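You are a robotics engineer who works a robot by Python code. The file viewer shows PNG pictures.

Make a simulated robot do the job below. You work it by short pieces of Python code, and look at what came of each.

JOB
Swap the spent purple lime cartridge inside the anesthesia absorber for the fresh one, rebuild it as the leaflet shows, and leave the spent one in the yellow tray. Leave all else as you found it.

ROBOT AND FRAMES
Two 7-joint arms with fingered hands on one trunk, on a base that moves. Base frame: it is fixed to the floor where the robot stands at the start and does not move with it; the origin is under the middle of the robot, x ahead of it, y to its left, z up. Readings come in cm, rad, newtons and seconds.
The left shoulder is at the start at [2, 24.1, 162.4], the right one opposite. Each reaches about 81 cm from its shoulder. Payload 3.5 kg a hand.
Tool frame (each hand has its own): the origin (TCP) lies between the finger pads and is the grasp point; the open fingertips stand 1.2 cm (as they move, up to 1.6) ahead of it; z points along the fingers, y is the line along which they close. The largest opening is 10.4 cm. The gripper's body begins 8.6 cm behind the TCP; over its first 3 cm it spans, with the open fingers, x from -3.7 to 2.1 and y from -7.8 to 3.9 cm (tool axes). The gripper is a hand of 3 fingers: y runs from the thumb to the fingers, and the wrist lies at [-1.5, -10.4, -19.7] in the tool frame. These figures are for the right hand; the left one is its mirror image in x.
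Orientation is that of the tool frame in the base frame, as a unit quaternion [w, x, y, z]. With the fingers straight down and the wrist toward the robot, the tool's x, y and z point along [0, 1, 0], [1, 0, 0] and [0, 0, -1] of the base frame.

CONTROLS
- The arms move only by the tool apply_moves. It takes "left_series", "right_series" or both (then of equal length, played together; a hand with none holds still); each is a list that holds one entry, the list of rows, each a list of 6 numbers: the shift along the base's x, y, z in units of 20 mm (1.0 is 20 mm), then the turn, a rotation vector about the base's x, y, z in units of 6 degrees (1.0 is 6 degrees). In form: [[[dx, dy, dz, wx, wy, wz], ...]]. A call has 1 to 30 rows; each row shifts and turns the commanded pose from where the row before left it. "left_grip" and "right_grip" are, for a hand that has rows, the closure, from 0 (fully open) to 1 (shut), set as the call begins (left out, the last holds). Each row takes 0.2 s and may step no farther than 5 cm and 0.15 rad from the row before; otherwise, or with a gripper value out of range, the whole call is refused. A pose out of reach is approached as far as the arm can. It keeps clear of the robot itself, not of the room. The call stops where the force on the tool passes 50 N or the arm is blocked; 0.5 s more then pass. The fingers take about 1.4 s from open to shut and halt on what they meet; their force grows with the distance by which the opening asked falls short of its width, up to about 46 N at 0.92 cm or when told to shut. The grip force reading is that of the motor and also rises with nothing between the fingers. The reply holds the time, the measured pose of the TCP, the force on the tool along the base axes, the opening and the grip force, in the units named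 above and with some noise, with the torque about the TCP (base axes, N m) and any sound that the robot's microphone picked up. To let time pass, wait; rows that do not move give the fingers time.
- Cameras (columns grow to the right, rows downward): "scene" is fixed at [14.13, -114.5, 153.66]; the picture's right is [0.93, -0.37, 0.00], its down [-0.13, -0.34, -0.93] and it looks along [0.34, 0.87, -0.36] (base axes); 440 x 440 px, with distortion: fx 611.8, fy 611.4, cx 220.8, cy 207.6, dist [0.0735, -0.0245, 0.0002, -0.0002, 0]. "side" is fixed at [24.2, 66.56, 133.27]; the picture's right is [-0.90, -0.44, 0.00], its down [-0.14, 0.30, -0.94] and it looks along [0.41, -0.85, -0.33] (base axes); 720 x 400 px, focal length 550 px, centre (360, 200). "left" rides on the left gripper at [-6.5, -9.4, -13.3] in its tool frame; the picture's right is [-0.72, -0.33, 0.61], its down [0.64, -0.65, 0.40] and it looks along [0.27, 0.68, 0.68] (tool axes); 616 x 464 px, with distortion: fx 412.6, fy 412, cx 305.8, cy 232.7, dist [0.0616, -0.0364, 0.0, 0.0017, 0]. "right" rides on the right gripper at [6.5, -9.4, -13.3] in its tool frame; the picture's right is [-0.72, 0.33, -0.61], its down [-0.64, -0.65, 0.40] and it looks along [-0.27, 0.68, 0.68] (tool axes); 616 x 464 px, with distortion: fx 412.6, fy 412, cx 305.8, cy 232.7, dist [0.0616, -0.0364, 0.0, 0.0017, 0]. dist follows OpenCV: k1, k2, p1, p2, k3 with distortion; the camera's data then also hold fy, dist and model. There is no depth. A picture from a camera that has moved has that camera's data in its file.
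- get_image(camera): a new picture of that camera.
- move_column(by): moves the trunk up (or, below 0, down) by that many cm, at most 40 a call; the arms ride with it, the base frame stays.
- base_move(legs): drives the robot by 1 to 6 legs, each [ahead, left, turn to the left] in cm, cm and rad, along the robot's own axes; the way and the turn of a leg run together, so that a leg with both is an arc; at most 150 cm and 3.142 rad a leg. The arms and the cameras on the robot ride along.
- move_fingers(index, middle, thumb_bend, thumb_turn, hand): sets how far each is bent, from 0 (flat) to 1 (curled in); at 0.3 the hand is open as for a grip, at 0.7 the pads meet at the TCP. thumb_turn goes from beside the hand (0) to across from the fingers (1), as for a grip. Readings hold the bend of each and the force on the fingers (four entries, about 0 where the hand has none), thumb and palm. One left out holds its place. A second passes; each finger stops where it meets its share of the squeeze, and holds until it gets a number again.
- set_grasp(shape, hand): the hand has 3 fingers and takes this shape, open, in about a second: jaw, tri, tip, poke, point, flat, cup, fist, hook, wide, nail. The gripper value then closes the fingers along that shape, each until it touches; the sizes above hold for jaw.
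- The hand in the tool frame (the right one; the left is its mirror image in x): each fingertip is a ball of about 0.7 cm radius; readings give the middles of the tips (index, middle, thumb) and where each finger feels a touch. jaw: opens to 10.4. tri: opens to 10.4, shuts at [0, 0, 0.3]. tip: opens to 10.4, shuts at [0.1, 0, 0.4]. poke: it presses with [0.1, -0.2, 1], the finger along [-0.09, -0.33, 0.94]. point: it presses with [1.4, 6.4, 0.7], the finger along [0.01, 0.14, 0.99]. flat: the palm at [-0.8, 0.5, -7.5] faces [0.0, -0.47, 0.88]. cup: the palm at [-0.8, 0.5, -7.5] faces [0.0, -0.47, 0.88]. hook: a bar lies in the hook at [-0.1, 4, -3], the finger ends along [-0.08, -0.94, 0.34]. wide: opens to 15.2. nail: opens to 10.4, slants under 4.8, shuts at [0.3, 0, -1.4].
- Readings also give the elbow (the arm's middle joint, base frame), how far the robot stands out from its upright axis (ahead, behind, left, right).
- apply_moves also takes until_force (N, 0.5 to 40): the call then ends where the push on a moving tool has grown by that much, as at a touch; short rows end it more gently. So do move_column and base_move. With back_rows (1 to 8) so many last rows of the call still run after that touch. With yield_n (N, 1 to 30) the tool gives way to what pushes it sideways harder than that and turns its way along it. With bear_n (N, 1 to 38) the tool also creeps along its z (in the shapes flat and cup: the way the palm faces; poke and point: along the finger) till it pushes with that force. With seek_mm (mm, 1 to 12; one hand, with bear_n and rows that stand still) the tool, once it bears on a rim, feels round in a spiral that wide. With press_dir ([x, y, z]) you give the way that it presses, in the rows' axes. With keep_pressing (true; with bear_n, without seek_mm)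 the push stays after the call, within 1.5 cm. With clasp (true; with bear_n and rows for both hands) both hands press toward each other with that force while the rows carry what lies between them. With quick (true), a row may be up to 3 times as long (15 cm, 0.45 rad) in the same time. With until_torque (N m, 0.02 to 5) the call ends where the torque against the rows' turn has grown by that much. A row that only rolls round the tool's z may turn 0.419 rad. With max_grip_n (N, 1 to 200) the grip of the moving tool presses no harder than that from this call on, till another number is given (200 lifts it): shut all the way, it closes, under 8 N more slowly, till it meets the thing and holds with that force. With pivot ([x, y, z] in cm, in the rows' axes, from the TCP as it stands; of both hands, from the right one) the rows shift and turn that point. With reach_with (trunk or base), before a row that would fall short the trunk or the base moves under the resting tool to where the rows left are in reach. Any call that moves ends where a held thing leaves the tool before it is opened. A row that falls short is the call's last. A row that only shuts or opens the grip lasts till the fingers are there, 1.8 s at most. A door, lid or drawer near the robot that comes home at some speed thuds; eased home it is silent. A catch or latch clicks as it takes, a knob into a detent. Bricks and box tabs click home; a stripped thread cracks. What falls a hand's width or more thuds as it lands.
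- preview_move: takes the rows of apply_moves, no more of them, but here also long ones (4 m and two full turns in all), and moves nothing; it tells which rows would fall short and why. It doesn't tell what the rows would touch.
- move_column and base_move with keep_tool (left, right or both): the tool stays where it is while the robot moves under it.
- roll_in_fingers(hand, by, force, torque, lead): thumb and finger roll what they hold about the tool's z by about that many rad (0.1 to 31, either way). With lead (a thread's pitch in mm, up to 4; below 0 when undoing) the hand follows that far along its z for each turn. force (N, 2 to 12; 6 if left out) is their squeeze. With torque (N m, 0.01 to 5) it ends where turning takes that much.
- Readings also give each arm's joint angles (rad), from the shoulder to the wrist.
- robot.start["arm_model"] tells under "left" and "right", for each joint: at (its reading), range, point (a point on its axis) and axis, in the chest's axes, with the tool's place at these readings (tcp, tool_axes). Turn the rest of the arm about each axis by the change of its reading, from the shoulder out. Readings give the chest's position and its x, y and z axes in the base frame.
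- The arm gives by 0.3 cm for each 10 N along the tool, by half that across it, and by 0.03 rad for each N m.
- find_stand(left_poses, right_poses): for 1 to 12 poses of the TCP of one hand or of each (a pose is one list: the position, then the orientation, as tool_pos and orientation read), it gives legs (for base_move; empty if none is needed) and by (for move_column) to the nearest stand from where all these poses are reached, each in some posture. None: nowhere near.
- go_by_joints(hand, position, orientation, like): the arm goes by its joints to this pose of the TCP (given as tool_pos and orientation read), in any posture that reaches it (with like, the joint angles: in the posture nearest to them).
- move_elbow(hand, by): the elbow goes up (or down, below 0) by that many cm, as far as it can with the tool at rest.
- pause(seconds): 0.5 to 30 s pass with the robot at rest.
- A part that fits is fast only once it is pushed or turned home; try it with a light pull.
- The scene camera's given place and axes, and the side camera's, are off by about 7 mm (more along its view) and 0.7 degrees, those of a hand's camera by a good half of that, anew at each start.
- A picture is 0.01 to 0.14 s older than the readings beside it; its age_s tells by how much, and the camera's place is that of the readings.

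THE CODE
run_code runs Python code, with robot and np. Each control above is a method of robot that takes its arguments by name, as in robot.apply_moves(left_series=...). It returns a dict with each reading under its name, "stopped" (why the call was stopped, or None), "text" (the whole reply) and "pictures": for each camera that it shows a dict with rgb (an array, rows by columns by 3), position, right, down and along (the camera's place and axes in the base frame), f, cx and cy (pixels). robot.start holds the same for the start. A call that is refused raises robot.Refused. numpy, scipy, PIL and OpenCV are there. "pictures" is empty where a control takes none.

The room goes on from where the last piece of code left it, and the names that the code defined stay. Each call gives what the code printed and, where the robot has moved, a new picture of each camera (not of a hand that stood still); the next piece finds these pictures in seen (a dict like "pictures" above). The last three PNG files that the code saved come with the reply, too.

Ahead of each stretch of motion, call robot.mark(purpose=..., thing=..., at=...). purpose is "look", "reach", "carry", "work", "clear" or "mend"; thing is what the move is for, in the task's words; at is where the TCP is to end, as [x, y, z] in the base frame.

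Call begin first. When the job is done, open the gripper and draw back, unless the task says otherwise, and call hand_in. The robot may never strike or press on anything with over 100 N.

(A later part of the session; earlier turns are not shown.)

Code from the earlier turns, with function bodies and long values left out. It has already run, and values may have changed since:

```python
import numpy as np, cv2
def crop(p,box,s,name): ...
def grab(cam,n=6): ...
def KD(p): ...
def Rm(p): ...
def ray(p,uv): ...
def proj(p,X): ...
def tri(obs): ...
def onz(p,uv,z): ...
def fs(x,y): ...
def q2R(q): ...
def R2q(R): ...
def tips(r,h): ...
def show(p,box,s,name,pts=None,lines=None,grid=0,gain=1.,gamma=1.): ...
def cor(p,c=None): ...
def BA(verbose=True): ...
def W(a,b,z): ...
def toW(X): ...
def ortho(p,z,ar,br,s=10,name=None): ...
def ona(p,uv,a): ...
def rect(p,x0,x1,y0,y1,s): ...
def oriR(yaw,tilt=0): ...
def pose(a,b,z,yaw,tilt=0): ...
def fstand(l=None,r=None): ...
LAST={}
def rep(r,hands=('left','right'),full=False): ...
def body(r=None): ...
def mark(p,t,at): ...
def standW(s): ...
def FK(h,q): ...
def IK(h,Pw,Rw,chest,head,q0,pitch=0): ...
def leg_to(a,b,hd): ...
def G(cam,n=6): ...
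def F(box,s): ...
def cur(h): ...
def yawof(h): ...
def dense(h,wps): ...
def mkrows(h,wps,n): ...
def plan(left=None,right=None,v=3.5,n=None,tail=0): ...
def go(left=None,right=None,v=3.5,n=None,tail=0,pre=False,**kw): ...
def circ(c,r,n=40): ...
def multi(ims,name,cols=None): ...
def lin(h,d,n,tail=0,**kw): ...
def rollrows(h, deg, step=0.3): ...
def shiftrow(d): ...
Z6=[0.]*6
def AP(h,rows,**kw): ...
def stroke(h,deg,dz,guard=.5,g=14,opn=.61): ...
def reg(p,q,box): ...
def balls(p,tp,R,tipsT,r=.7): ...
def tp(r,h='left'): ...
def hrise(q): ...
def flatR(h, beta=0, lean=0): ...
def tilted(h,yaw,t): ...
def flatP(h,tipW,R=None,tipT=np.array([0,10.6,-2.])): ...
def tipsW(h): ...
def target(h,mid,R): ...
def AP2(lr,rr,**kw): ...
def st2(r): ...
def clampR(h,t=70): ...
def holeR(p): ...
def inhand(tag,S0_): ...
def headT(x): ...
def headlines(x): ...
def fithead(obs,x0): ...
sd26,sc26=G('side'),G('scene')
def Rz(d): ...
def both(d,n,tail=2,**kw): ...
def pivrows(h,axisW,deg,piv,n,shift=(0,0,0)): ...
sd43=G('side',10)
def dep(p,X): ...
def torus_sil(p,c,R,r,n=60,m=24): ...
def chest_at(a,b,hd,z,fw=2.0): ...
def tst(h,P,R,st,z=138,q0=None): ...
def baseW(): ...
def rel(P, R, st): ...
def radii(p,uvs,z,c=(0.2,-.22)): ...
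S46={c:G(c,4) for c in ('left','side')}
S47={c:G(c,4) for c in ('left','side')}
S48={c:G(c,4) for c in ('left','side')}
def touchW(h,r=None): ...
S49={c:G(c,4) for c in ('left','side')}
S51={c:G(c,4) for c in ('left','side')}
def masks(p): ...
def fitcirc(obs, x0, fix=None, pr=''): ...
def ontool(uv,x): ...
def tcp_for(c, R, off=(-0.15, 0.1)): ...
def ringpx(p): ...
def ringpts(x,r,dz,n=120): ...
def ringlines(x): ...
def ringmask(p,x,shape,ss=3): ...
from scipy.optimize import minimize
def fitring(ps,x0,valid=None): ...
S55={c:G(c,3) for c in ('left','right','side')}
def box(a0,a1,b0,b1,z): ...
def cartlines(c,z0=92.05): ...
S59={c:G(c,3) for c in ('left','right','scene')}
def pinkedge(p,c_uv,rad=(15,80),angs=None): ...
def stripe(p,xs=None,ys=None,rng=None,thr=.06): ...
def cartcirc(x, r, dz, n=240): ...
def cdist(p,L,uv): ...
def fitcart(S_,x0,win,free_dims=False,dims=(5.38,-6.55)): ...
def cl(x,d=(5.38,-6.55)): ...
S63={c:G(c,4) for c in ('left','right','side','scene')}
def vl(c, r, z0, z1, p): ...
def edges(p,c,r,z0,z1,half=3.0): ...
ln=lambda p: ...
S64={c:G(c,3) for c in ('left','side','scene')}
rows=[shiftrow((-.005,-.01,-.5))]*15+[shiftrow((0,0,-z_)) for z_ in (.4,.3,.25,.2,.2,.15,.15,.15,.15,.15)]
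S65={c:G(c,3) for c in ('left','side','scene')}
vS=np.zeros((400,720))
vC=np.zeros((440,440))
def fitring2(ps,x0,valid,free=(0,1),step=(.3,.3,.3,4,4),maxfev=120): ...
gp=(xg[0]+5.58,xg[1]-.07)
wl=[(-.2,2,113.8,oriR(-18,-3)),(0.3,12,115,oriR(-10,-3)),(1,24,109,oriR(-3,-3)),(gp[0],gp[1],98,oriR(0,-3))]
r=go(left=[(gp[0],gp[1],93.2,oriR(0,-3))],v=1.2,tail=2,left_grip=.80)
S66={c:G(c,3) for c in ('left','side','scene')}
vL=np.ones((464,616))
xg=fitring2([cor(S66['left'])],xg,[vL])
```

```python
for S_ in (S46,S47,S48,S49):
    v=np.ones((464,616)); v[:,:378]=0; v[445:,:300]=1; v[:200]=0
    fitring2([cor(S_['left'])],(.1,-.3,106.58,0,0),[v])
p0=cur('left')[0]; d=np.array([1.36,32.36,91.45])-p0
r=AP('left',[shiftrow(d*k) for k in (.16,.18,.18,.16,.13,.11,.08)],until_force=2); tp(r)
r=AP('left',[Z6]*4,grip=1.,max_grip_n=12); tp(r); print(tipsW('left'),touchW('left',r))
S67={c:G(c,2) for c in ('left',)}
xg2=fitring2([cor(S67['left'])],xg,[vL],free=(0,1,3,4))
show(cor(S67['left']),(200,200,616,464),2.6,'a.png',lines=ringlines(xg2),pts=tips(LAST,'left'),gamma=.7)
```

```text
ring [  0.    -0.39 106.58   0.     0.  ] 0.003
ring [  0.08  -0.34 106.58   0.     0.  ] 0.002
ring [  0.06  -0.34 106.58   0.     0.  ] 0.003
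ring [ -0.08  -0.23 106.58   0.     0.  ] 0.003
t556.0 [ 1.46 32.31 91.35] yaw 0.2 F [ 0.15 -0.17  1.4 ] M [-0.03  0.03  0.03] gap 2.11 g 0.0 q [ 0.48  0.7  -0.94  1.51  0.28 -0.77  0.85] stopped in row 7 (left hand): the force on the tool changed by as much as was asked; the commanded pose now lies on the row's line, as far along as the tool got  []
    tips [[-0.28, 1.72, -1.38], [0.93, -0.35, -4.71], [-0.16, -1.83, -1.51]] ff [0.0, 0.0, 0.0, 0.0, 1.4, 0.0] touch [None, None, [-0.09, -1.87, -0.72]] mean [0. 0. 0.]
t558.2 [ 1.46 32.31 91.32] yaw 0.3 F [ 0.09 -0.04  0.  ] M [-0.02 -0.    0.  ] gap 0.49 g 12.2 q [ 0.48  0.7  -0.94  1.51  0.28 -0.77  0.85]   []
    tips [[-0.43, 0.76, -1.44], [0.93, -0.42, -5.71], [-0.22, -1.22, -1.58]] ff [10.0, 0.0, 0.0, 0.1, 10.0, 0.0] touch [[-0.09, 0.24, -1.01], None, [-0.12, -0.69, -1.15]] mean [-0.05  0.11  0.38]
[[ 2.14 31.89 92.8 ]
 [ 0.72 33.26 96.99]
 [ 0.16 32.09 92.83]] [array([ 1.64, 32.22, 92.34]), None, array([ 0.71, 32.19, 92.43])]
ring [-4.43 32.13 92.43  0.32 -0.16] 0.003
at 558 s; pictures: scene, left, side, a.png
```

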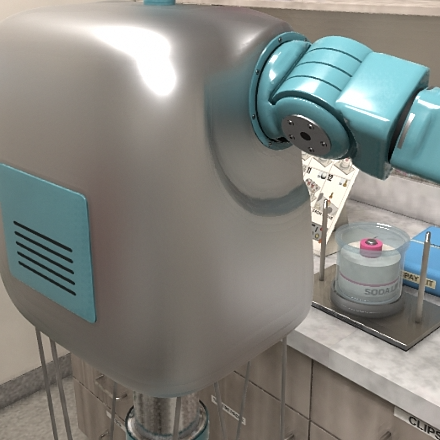

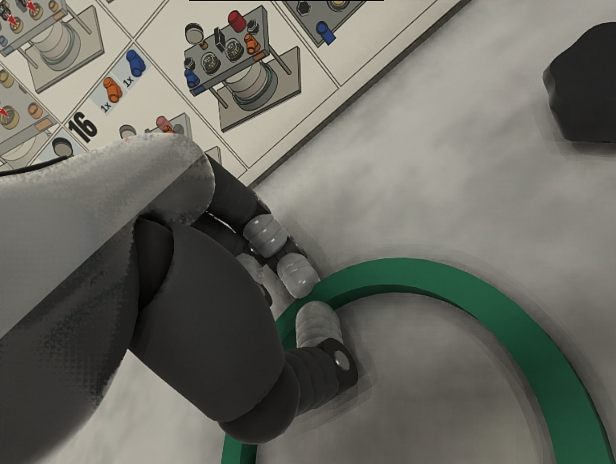

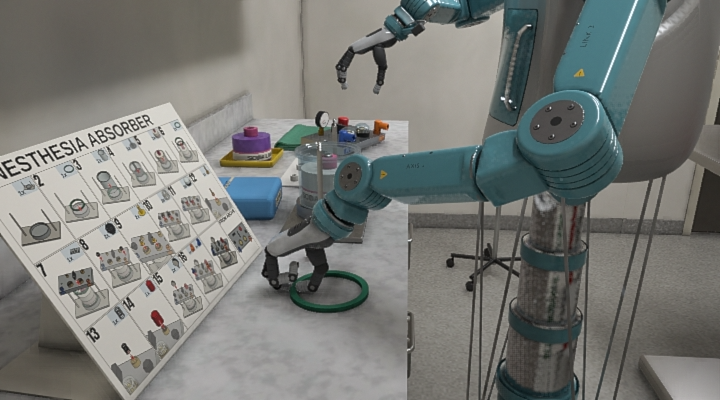

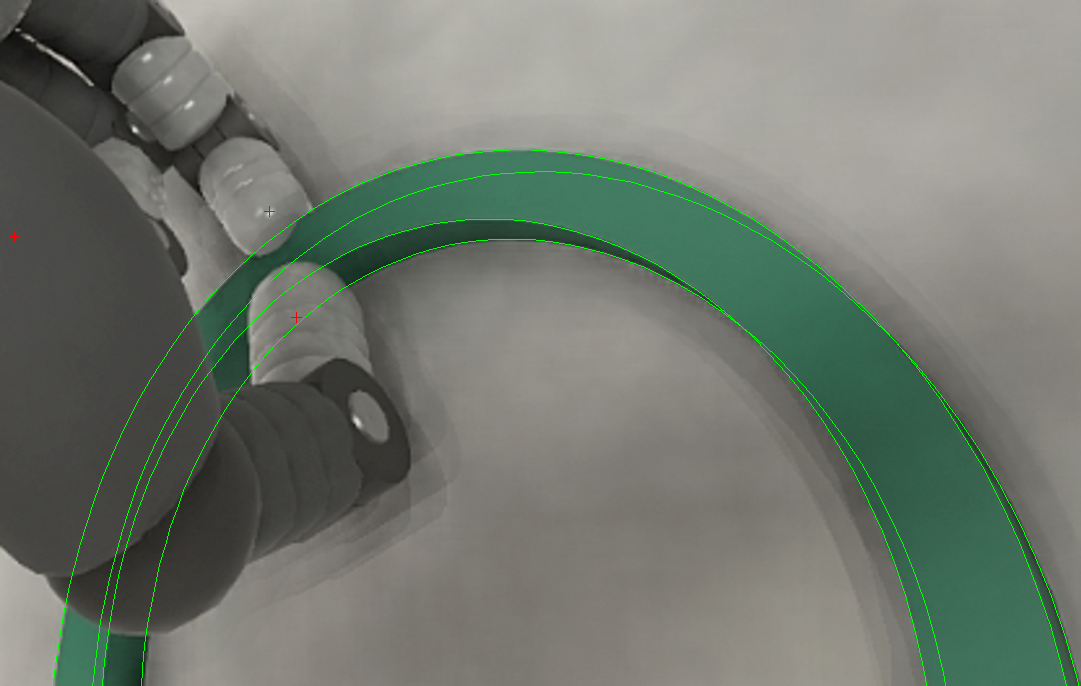

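```python
mark('carry','upper gasket',W(5.93,-.14,105.5))
Rg=oriR(0,-2)
wl=[(1.6,32,95,Rg),(3,27,106,Rg),(4.5,18.5,112.3,Rg),(5.6,7,113,Rg),(5.93,0.6,111.3,Rg),(5.93,-.14,107.6,Rg)]
r=go(wl,v=2.6,tail=1); tp(r)
S68={c:G(c,1) for c in ('left','side','scene')}
vL=np.ones((464,616)); vL[:,:365]=0; vL[445:,:300]=1; vL[:200]=0
vS=np.zeros((400,720)); vS[128:165,322:370]=1; vS[148:165,290:370]=1
vC=np.zeros((440,440)); vC[205:255,330:412]=1
p=cur('left')[0]
xg3=fitring2([cor(S68['left']),cor(S68['scene'])],(p[0]-5.89,p[1]-.18,p[2]+1.11,0,0),[vL,vC],free=(0,1,2,3,4),maxfev=250)
COL=[circ((.04,-.32,106.58),6.2,90),circ((.04,-.32,106.58),6.72,90)]
show(cor(S68['left']),(200,200,616,464),2.6,'a.png',lines=ringlines(xg3)+COL,gamma=.7)
multi([show(cor(S68['side']),(280,110,370,185),8,None,lines=ringlines(xg3)),show(cor(S68['scene']),(330,195,420,270),8,None,lines=ringlines(xg3))],'b.png',2)
```

```text
t 562.8 stopped: None
  left W [  5.88   0.04 107.7 ] yaw -0.1 z [ 0.03  0.01 -1.  ] F [-0.35 -0.08  0.2 ] M [-0.01 -0.08  0.  ] gap 0.52 grip 11.8 ff [9.0, 0.0, 0.0, 0.0, 8.9, 0.0] q [1.04, -0.03, -1.295, 1.33, 0.333, -1.417, 1.176] elb [-18.22  26.26 125.61]
  KEYS {'left_touch': [[-0.2, 0.37, -1.04], None, [-0.22, -0.7, -1.25]], "left joints allow a turn about the tool's z of": [1.745, -0.873]}
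    tips [[-0.51, 0.77, -1.43], [0.93, -0.33, -5.82], [-0.22, -1.22, -1.58]] ff [9.0, 0.0, 0.0, 0.0, 8.9, 0.0] touch [[-0.2, 0.37, -1.04], None, [-0.22, -0.7, -1.25]] mean [0. 0. 0.]
ring [  0.02   0.3  108.84  -0.65   1.07] 0.14
at 563 s; pictures: scene, left, side, a.png, b.png
```

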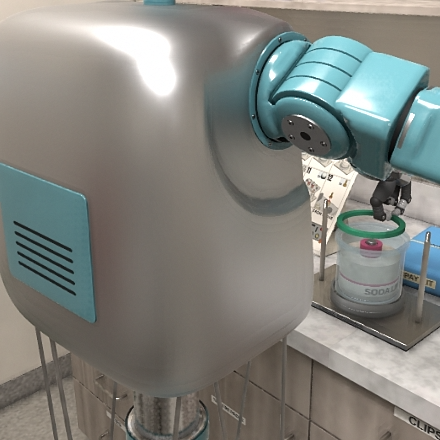

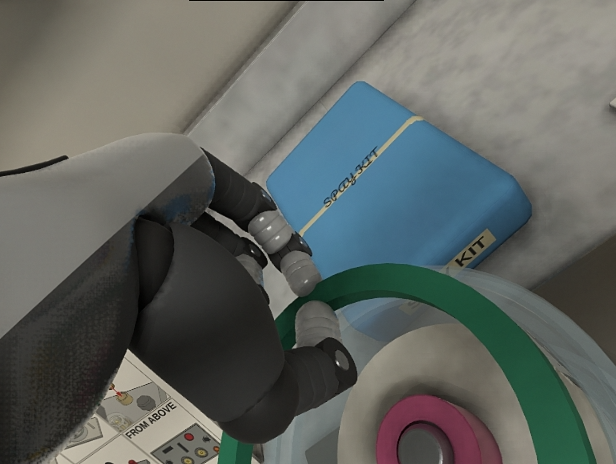

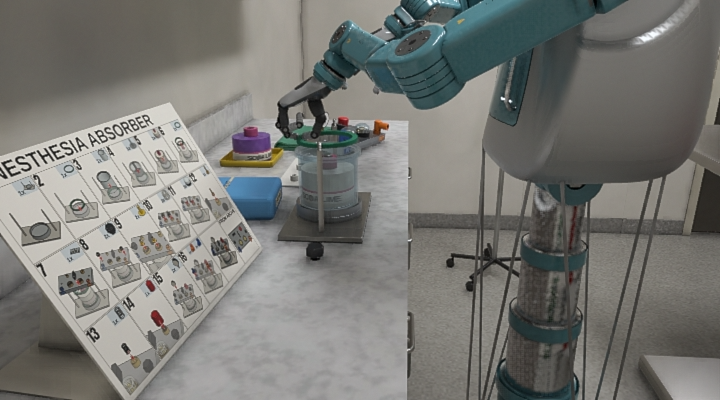

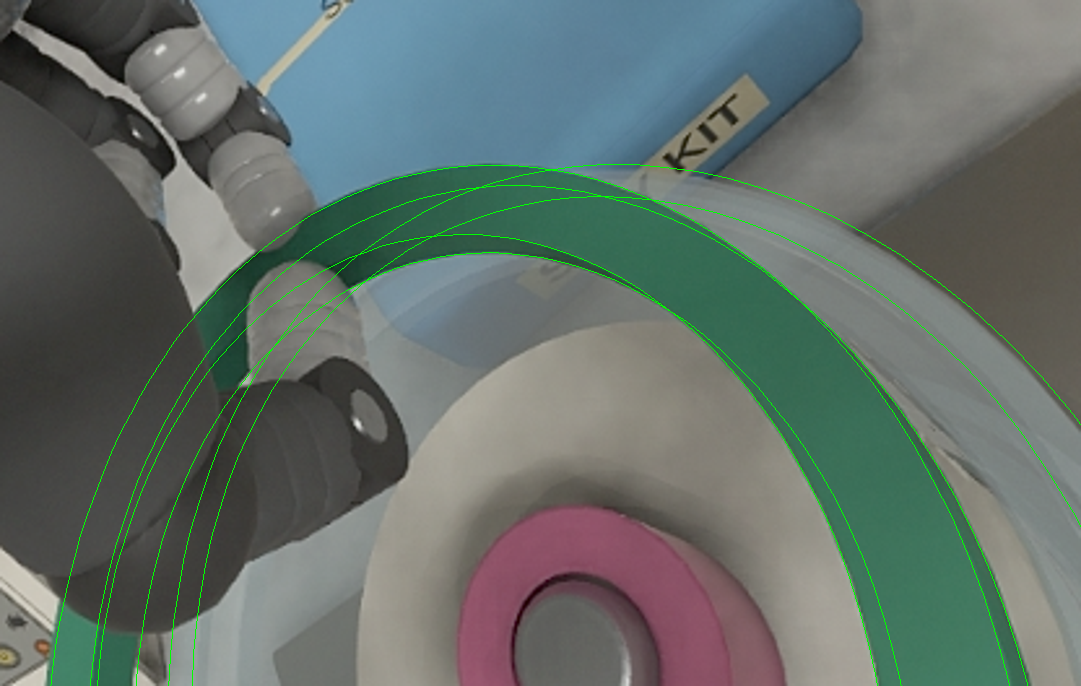

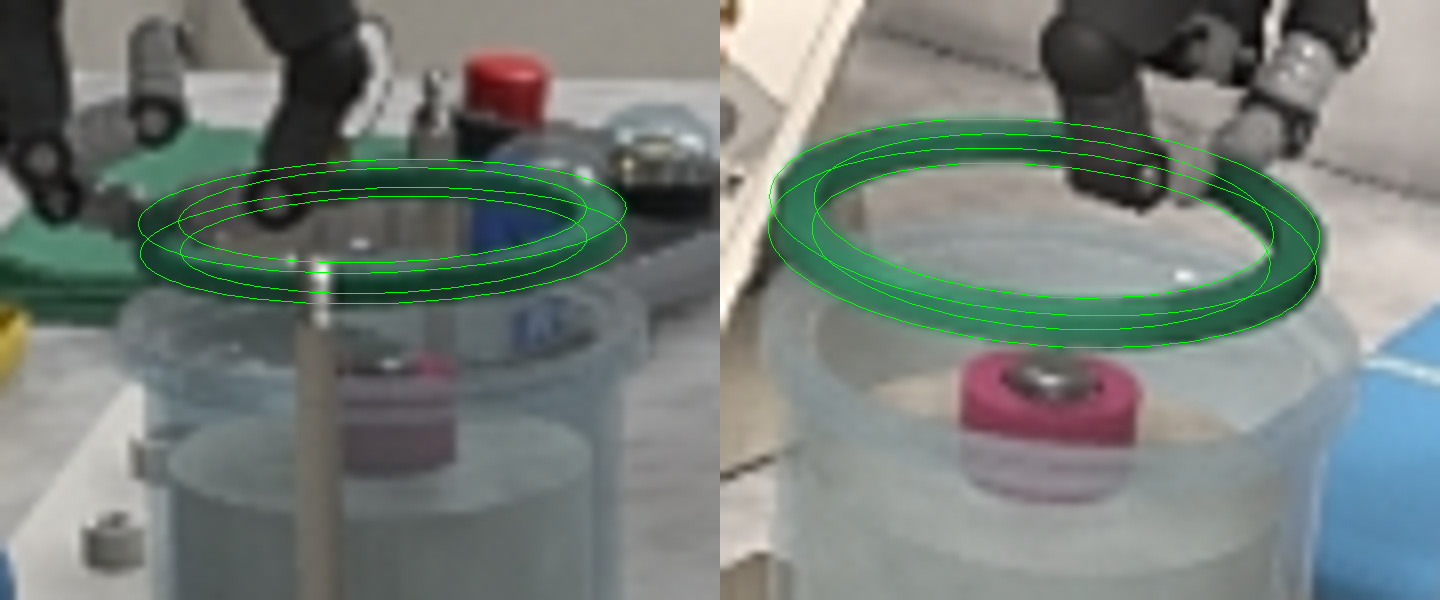

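```python
vC0=np.zeros((440,440)); vC0[236:255,330:412]=1
print('orig scene'); a0=fitring2([cor(sc26)],(.05,-.33,106.58,0,0),[vC0],free=(1,2))
vC1=np.zeros((440,440)); vC1[224:245,330:412]=1
print('now scene'); a1=fitring2([cor(S68['scene'])],xg3,[vC1],free=(1,2))
vS0=np.zeros((400,720)); vS0[146:160,290:365]=1
print('orig side'); fitring2([cor(sd43)],(.05,-.33,106.58,0,0),[vS0],free=(0,2))
vS1=np.zeros((400,720)); vS1[139:152,296:365]=1; vS1[130:152,340:365]=1
print('now side'); fitring2([cor(S68['side'])],xg3,[vS1],free=(0,2))
print('now left'); fitring2([cor(S68['left'])],xg3,[vL],free=(0,1,3,4))
for nm,S_,c_ in (('S68',S68,(425,445)),('S46',S46,(445,450)),('S47',S47,(410,440)),('S51',S51,(428,440))):
    P=cor(S_['left']); e=pinkedge(P,c_,(32,70),range(165,290,8)); fitcirc([(P,uv) for uv in e],(0,-.3,105.1,2.0),fix=(2,3),pr=nm+' knob')
```

```text
orig scene
ring [  0.05  -0.37 106.69   0.     0.  ] 0.055
now scene
ring [  0.02   0.2  108.88  -0.65   1.07] 0.009
orig side
ring [  0.13  -0.33 106.7    0.     0.  ] 0.224
now side
ring [  0.25   0.3  108.75  -0.65   1.07] 0.085
now left
ring [  0.02   0.31 108.84  -0.12   0.27] 0.001
S68 knob [  0.09  -0.14 105.1    2.  ] rms 0.014
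S46 knob [  0.01  -0.39 105.1    2.  ] rms 0.014
S47 knob [  0.13  -0.34 105.1    2.  ] rms 0.144
S51 knob [  0.03  -0.24 105.1    2.  ] rms 0.034
at 563 s; pictures: none, as the robot has not moved
```

```python
p0=cur('left')[0]
rows=[shiftrow((0,-.2,-.25)),shiftrow((0,-.2,-.35)),shiftrow((0,-.16,-.35)),shiftrow((0,0,-.3))]+[shiftrow((0,0,-.15))]*8
r=AP('left',rows,until_force=1.8); tp(r); print(cur('left')[0]-p0,touchW('left',r))
S69={c:G(c,1) for c in ('left','side','scene')}
p=cur('left')[0]
xg4=fitring2([cor(S69['left'])],(p[0]-5.87,p[1]+.25,p[2]+1.13,0,0),[vL],free=(0,1,3,4),maxfev=200)
show(cor(S69['left']),(200,200,616,464),2.6,'a.png',gamma=.7)
multi([show(cor(S69['side']),(280,120,370,175),8,None),show(cor(S69['scene']),(330,210,420,265),8,None),show(cor(sd43),(280,120,370,175),8,None),show(cor(sc26),(330,210,420,265),8,None)],'b.png',2)
```

```text
t565.3 [  5.93  -0.69 105.81] yaw -0.2 F [-0.67  0.48  1.5 ] M [ 0.02  0.02 -0.01] gap 0.51 g 12.3 q [ 1.14 -0.04 -1.49  1.27  0.45 -1.32  1.31] stopped in row 10 (left hand): the force on the tool changed by as much as was asked; the commanded pose now lies on the row's line, as far along as the tool got  []
    tips [[-0.51, 0.77, -1.43], [0.93, -0.33, -5.82], [-0.22, -1.22, -1.58]] ff [10.7, 0.0, 0.0, 0.1, 9.9, 0.0] touch [[-0.18, 0.31, -0.97], None, [-0.19, -0.66, -1.3]] mean [0. 0. 0.]
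[ 0.05 -0.73 -1.89] [array([  6.21,  -0.88, 106.79]), None, array([  5.23,  -0.89, 107.08])]
ring [  0.24  -0.52 106.94  -0.19  -1.3 ] 0.002
at 565 s; pictures: scene, left, side, a.png, b.png
```

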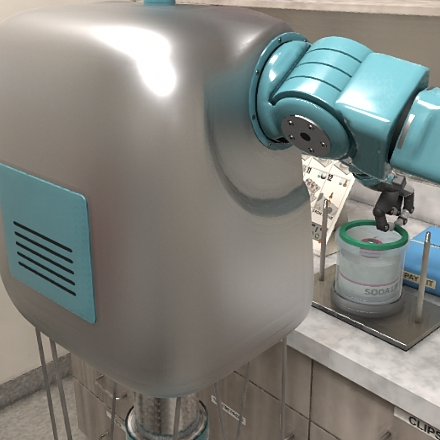

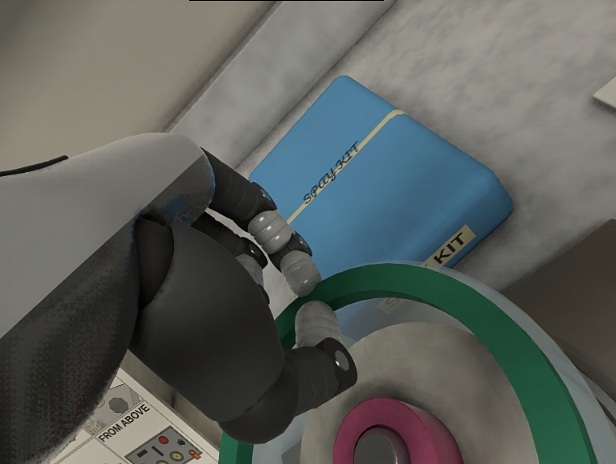

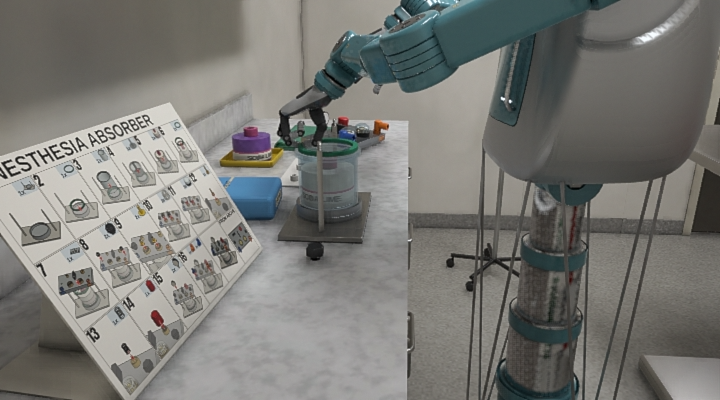

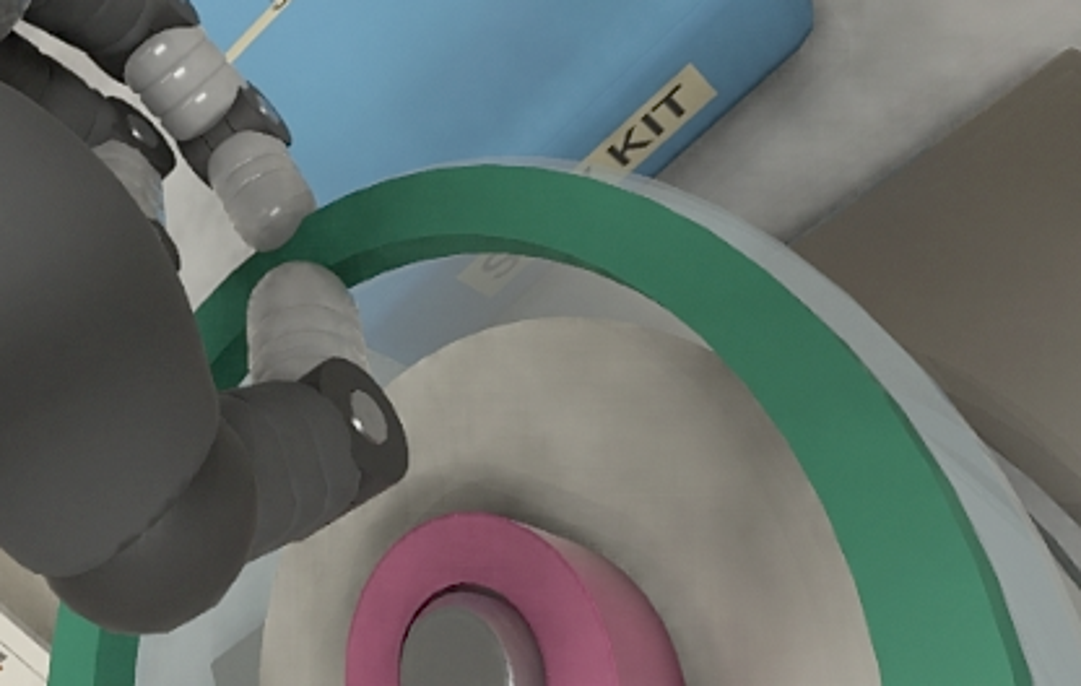

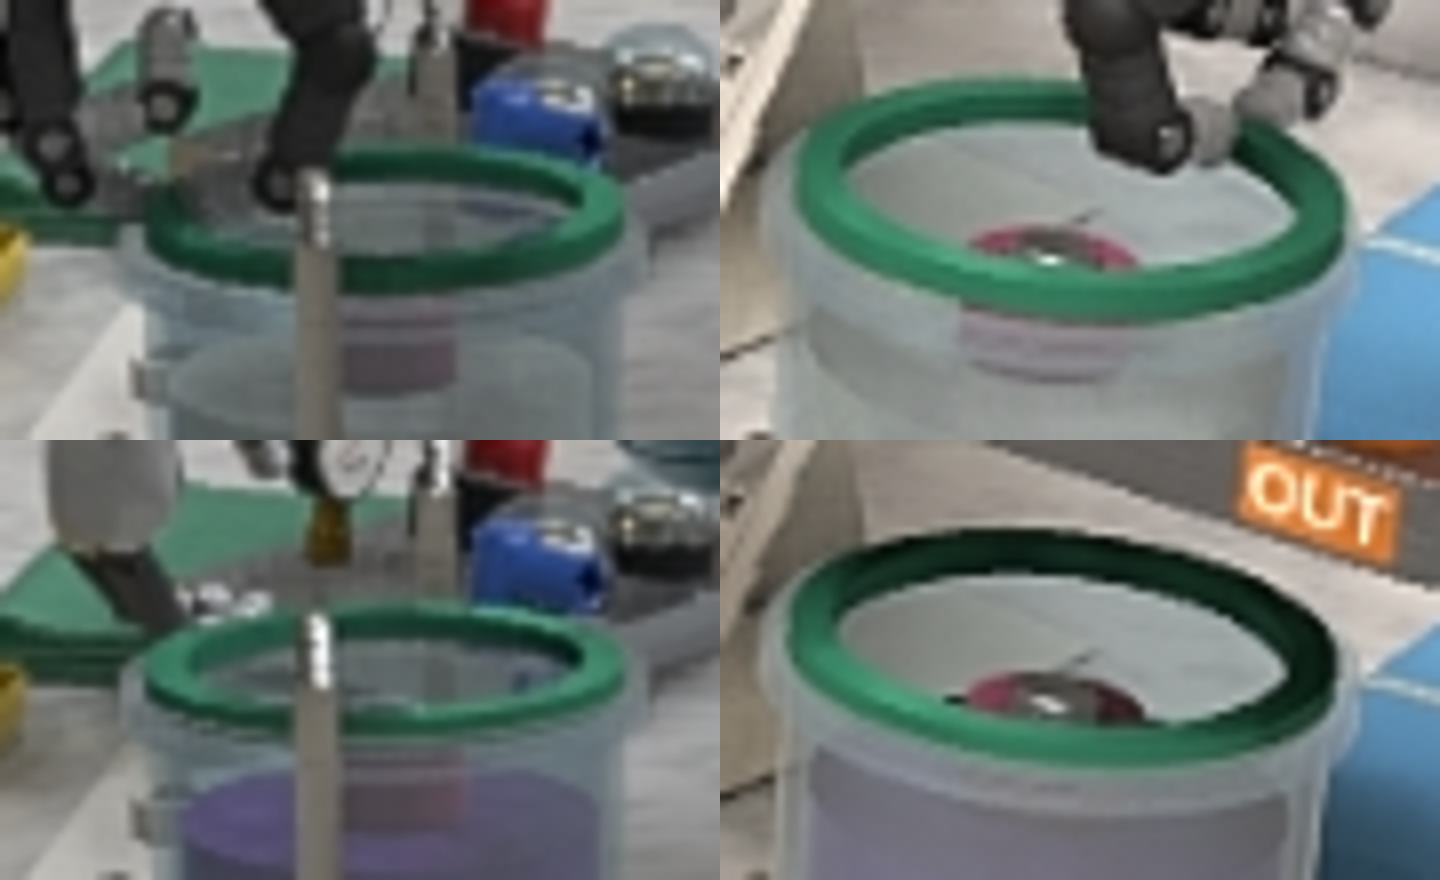

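```python
p0=cur('left')[0]
r=AP('left',[shiftrow((-.01,.12,.04)),shiftrow((-.01,.12,0)),Z6]); tp(r); print(cur('left')[0]-p0,touchW('left',r))
S70={c:G(c,2) for c in ('left','side','scene')}
p=cur('left')[0]
xg4=fitring2([cor(S70['left'])],(p[0]-5.87,p[1]+.25,p[2]+1.13,0,0),[vL],free=(0,1,3,4),maxfev=200)
vC1=np.zeros((440,440)); vC1[234:255,330:412]=1
fitring2([cor(S70['scene'])],(.05,-.33,106.9,0,0),[vC1],free=(1,2))
multi([show(cor(S70['side']),(280,120,370,175),8,None),show(cor(S70['scene']),(330,210,420,265),8,None),show(cor(sd43),(280,120,370,175),8,None),show(cor(sc26),(330,210,420,265),8,None)],'b.png',2)
```

```text
t566.0 [  6.   -0.4 105.8] yaw -0.2 F [ 0.14 -0.48 -0.3 ] M [-0.01 -0.01 -0.02] gap 0.51 g 12.1 q [ 1.14 -0.03 -1.48  1.28  0.45 -1.32  1.31]   []
    tips [[-0.51, 0.77, -1.43], [0.93, -0.33, -5.82], [-0.22, -1.22, -1.58]] ff [9.9, 0.0, 0.0, 0.0, 9.8, 0.0] touch [[-0.18, 0.3, -1.05], None, [-0.22, -0.72, -1.3]] mean [0. 0. 0.]
[ 0.07  0.29 -0.01] [array([  6.26,  -0.58, 106.86]), None, array([  5.24,  -0.62, 107.07])]
ring [  0.2   -0.01 106.93   0.06  -0.17] 0.001
ring [  0.05  -0.29 107.06   0.     0.  ] 0.017
at 566 s; pictures: scene, side, b.png
```

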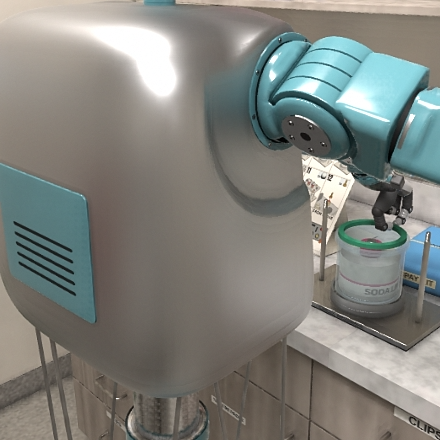

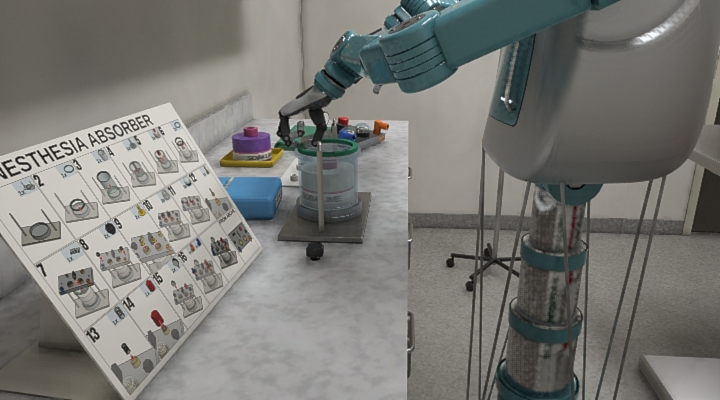

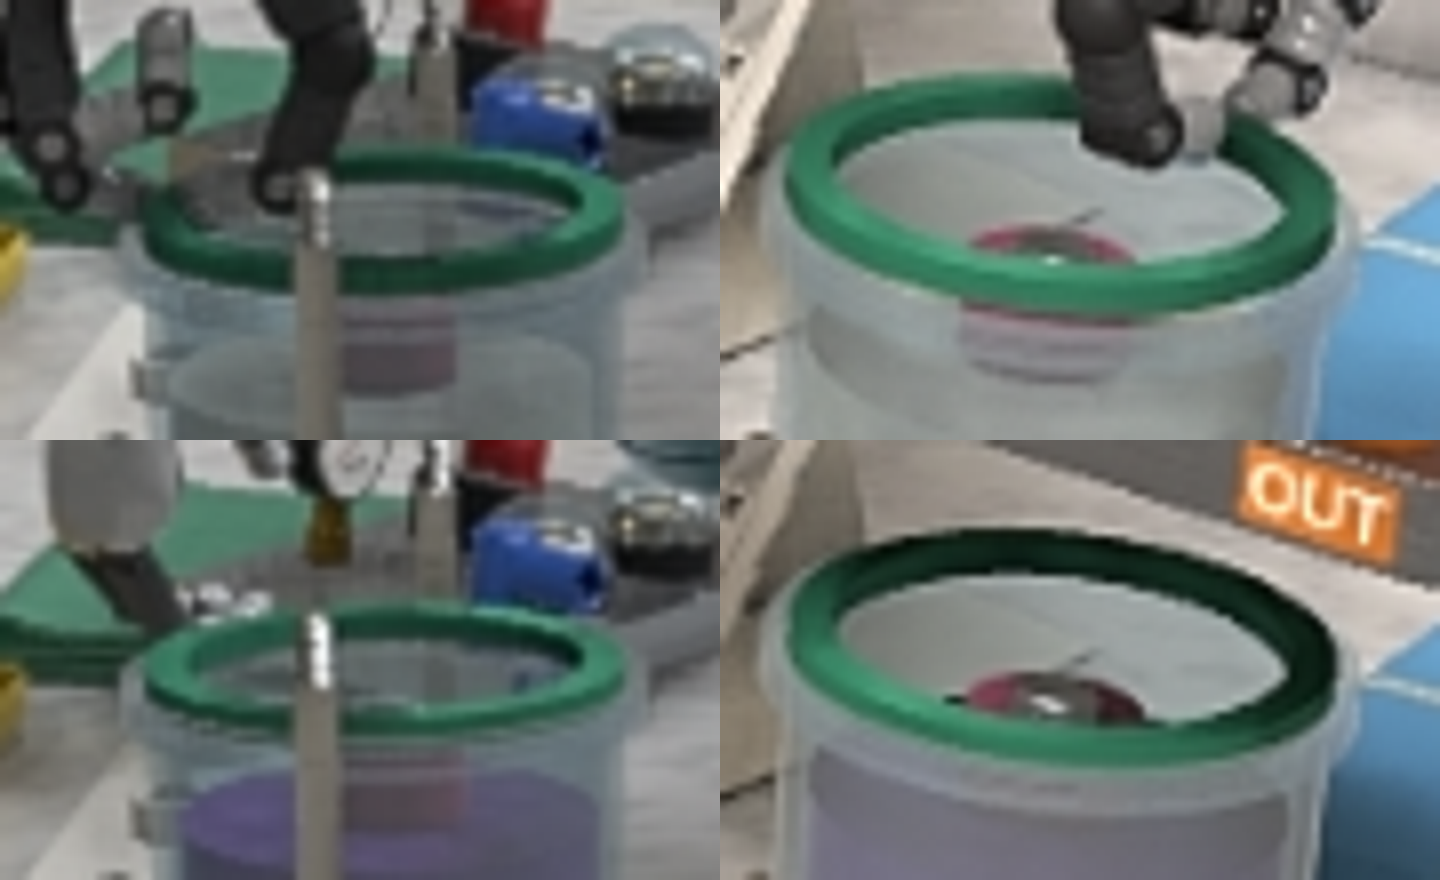

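```python
r=AP('left',[shiftrow((-.1,-.06,-.1)),Z6]); tp(r)
r=AP('left',[Z6]*3,grip=.83); tp(r); print(touchW('left',r))
S71={c:G(c,3) for c in ('left','side','scene')}
vC0=np.zeros((440,440)); vC0[236:255,330:412]=1
fitring2([cor(S71['scene'])],(.05,-.33,106.7,0,0),[vC0],free=(1,2))
fitring2([cor(S71['left'])],(.05,-.33,106.58,0,0),[vL],free=(0,1,3,4))
multi([show(cor(S71['side']),(280,120,370,175),8,None),show(cor(S71['scene']),(330,210,420,265),8,None),show(cor(sd43),(280,120,370,175),8,None),show(cor(sc26),(330,210,420,265),8,None)],'b.png',2)
multi([show(S71['left'],(250,220,616,464),2.2,None,gamma=.7),show(S48['left'],(250,220,616,464),2.2,None,gamma=.7)],'a.png',2)
```

```text
t566.7 [  5.8   -0.36 105.86] yaw -0.2 F [0.18 1.   2.8 ] M [-0.01 -0.03  0.03] gap 0.51 g 11.8 q [ 1.14 -0.03 -1.48  1.28  0.45 -1.32  1.32]   []
    tips [[-0.51, 0.77, -1.43], [0.93, -0.33, -5.82], [-0.22, -1.22, -1.58]] ff [12.7, 0.1, 0.1, 0.1, 9.8, 0.0] touch [[-0.28, 0.37, -0.86], None, [-0.27, -0.66, -1.31]] mean [0. 0. 0.]
t568.3 [  5.86  -0.49 105.76] yaw -0.2 F [-0.25 -0.65 -0.8 ] M [ 0.    0.   -0.01] gap 1.96 g 0.1 q [ 1.14 -0.03 -1.49  1.28  0.45 -1.32  1.31]   []
    tips [[-0.33, 1.61, -1.25], [0.98, -0.35, -4.81], [-0.32, -1.81, -1.44]] ff [0.1, 0.1, 0.0, 0.0, 0.0, 0.0] touch None mean [0.24 0.34 1.3 ]
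None
ring [  0.05  -0.47 106.82   0.     0.  ] 0.018
ring [  0.24  -0.4  106.58  -0.07  -0.34] 0.006
at 568 s; pictures: scene, left, side, b.png, a.png
```

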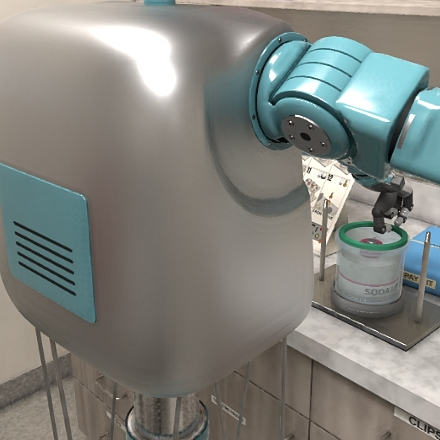

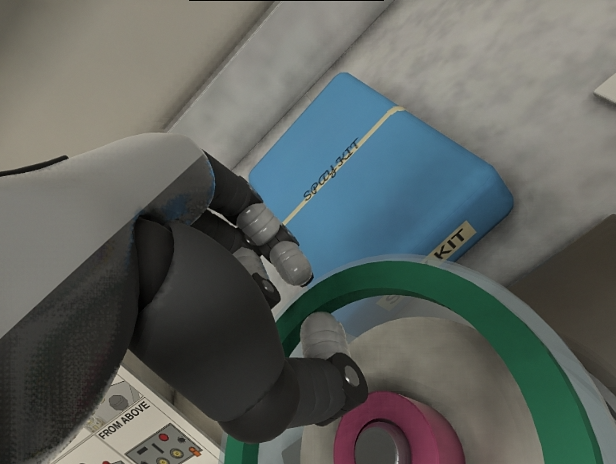

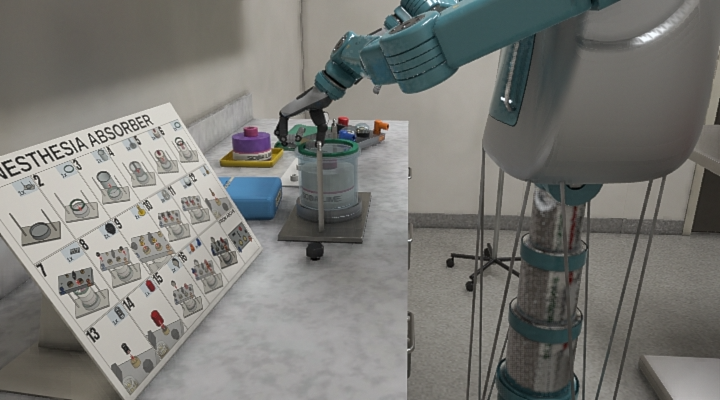

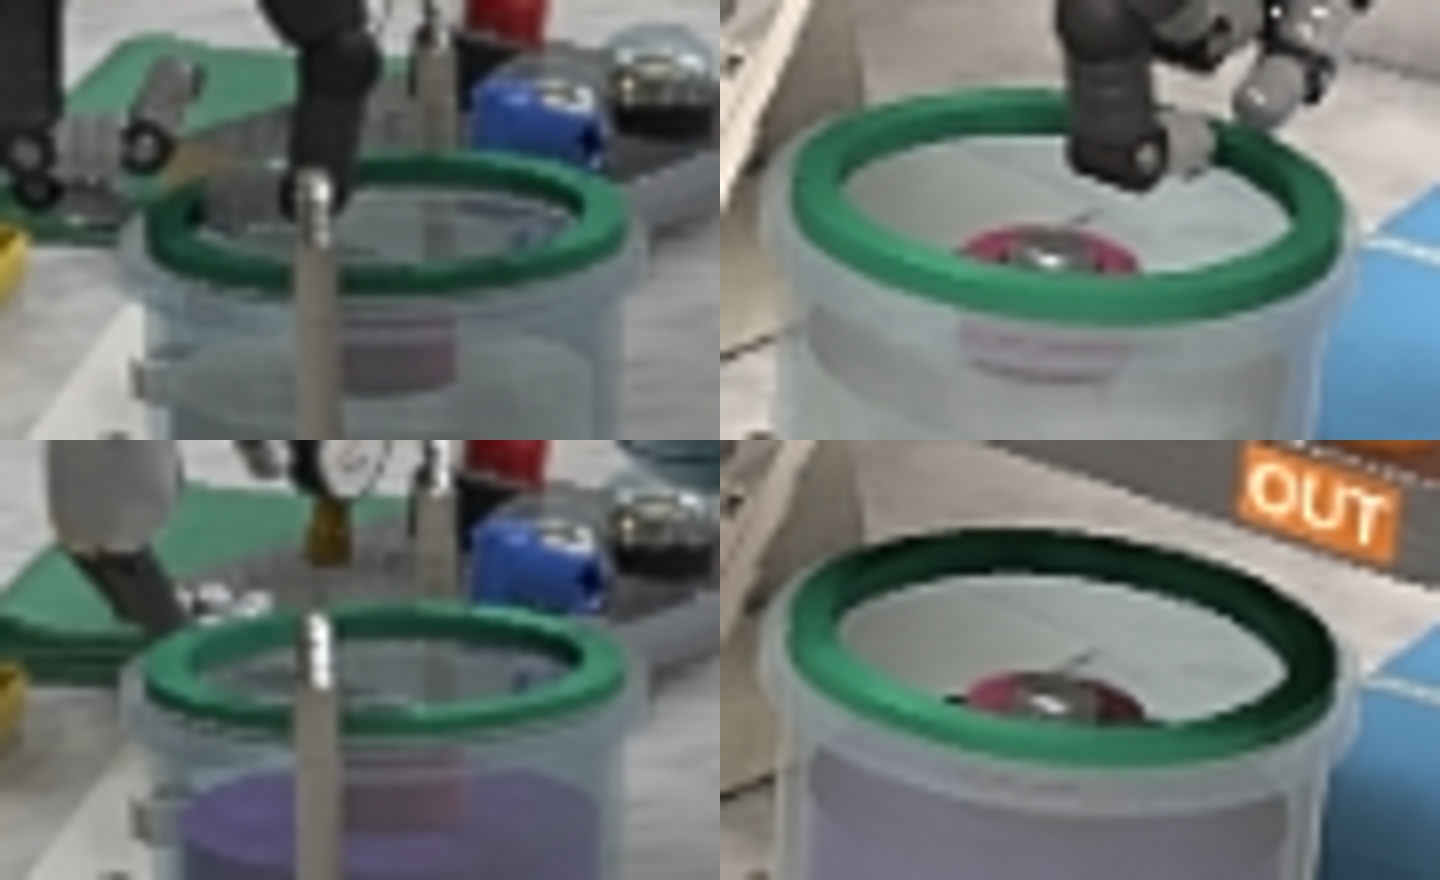

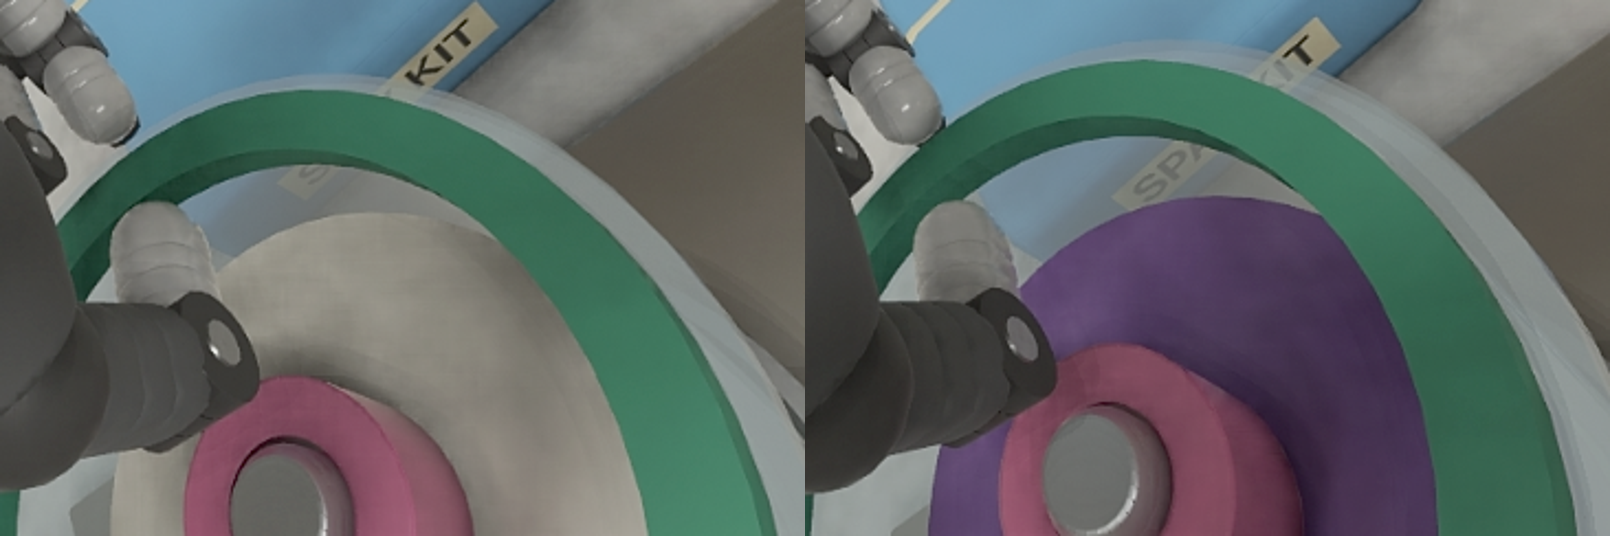

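```python
S71.update({c:G(c,8) for c in ('side','scene')})
vS=np.zeros((400,720)); vS[136:160,325:365]=1; vS[150:160,295:365]=1; vS[:,315:324]=0; vS[136:143,325:333]=1
vC=np.zeros((440,440)); vC[215:255,330:372]=1; vC[236:255,330:412]=1
print('orig'); o5=fitring2([cor(sd43),cor(sc26)],(.05,-.33,106.65,0,0),[vS,vC],free=(0,1,2,3,4),step=(.15,.15,.15,2,2),maxfev=260)
print('now'); n5=fitring2([cor(S71['side']),cor(S71['scene'])],(.05,-.33,106.75,0,0),[vS,vC],free=(0,1,2,3,4),step=(.15,.15,.15,2,2),maxfev=260)
print(n5-o5)
multi([show(cor(S71['side']),(290,132,366,166),14,None,lines=ringlines(o5)[::2]),show(cor(sd43),(290,132,366,166),14,None,lines=ringlines(o5)[::2])],'b.png',1)
multi([show(cor(S71['scene']),(332,216,412,260),13,None,lines=ringlines(o5)[::2]),show(cor(sc26),(332,216,412,260),13,None,lines=ringlines(o5)[::2])],'a.png',1)
```

```text
orig
ring [  0.13  -0.36 106.59   0.46   1.01] 0.139
now
ring [  0.08  -0.53 106.73  -1.17   0.54] 0.087
[-0.05 -0.17  0.14 -1.62 -0.47]
at 568 s; pictures: b.png, a.png
```

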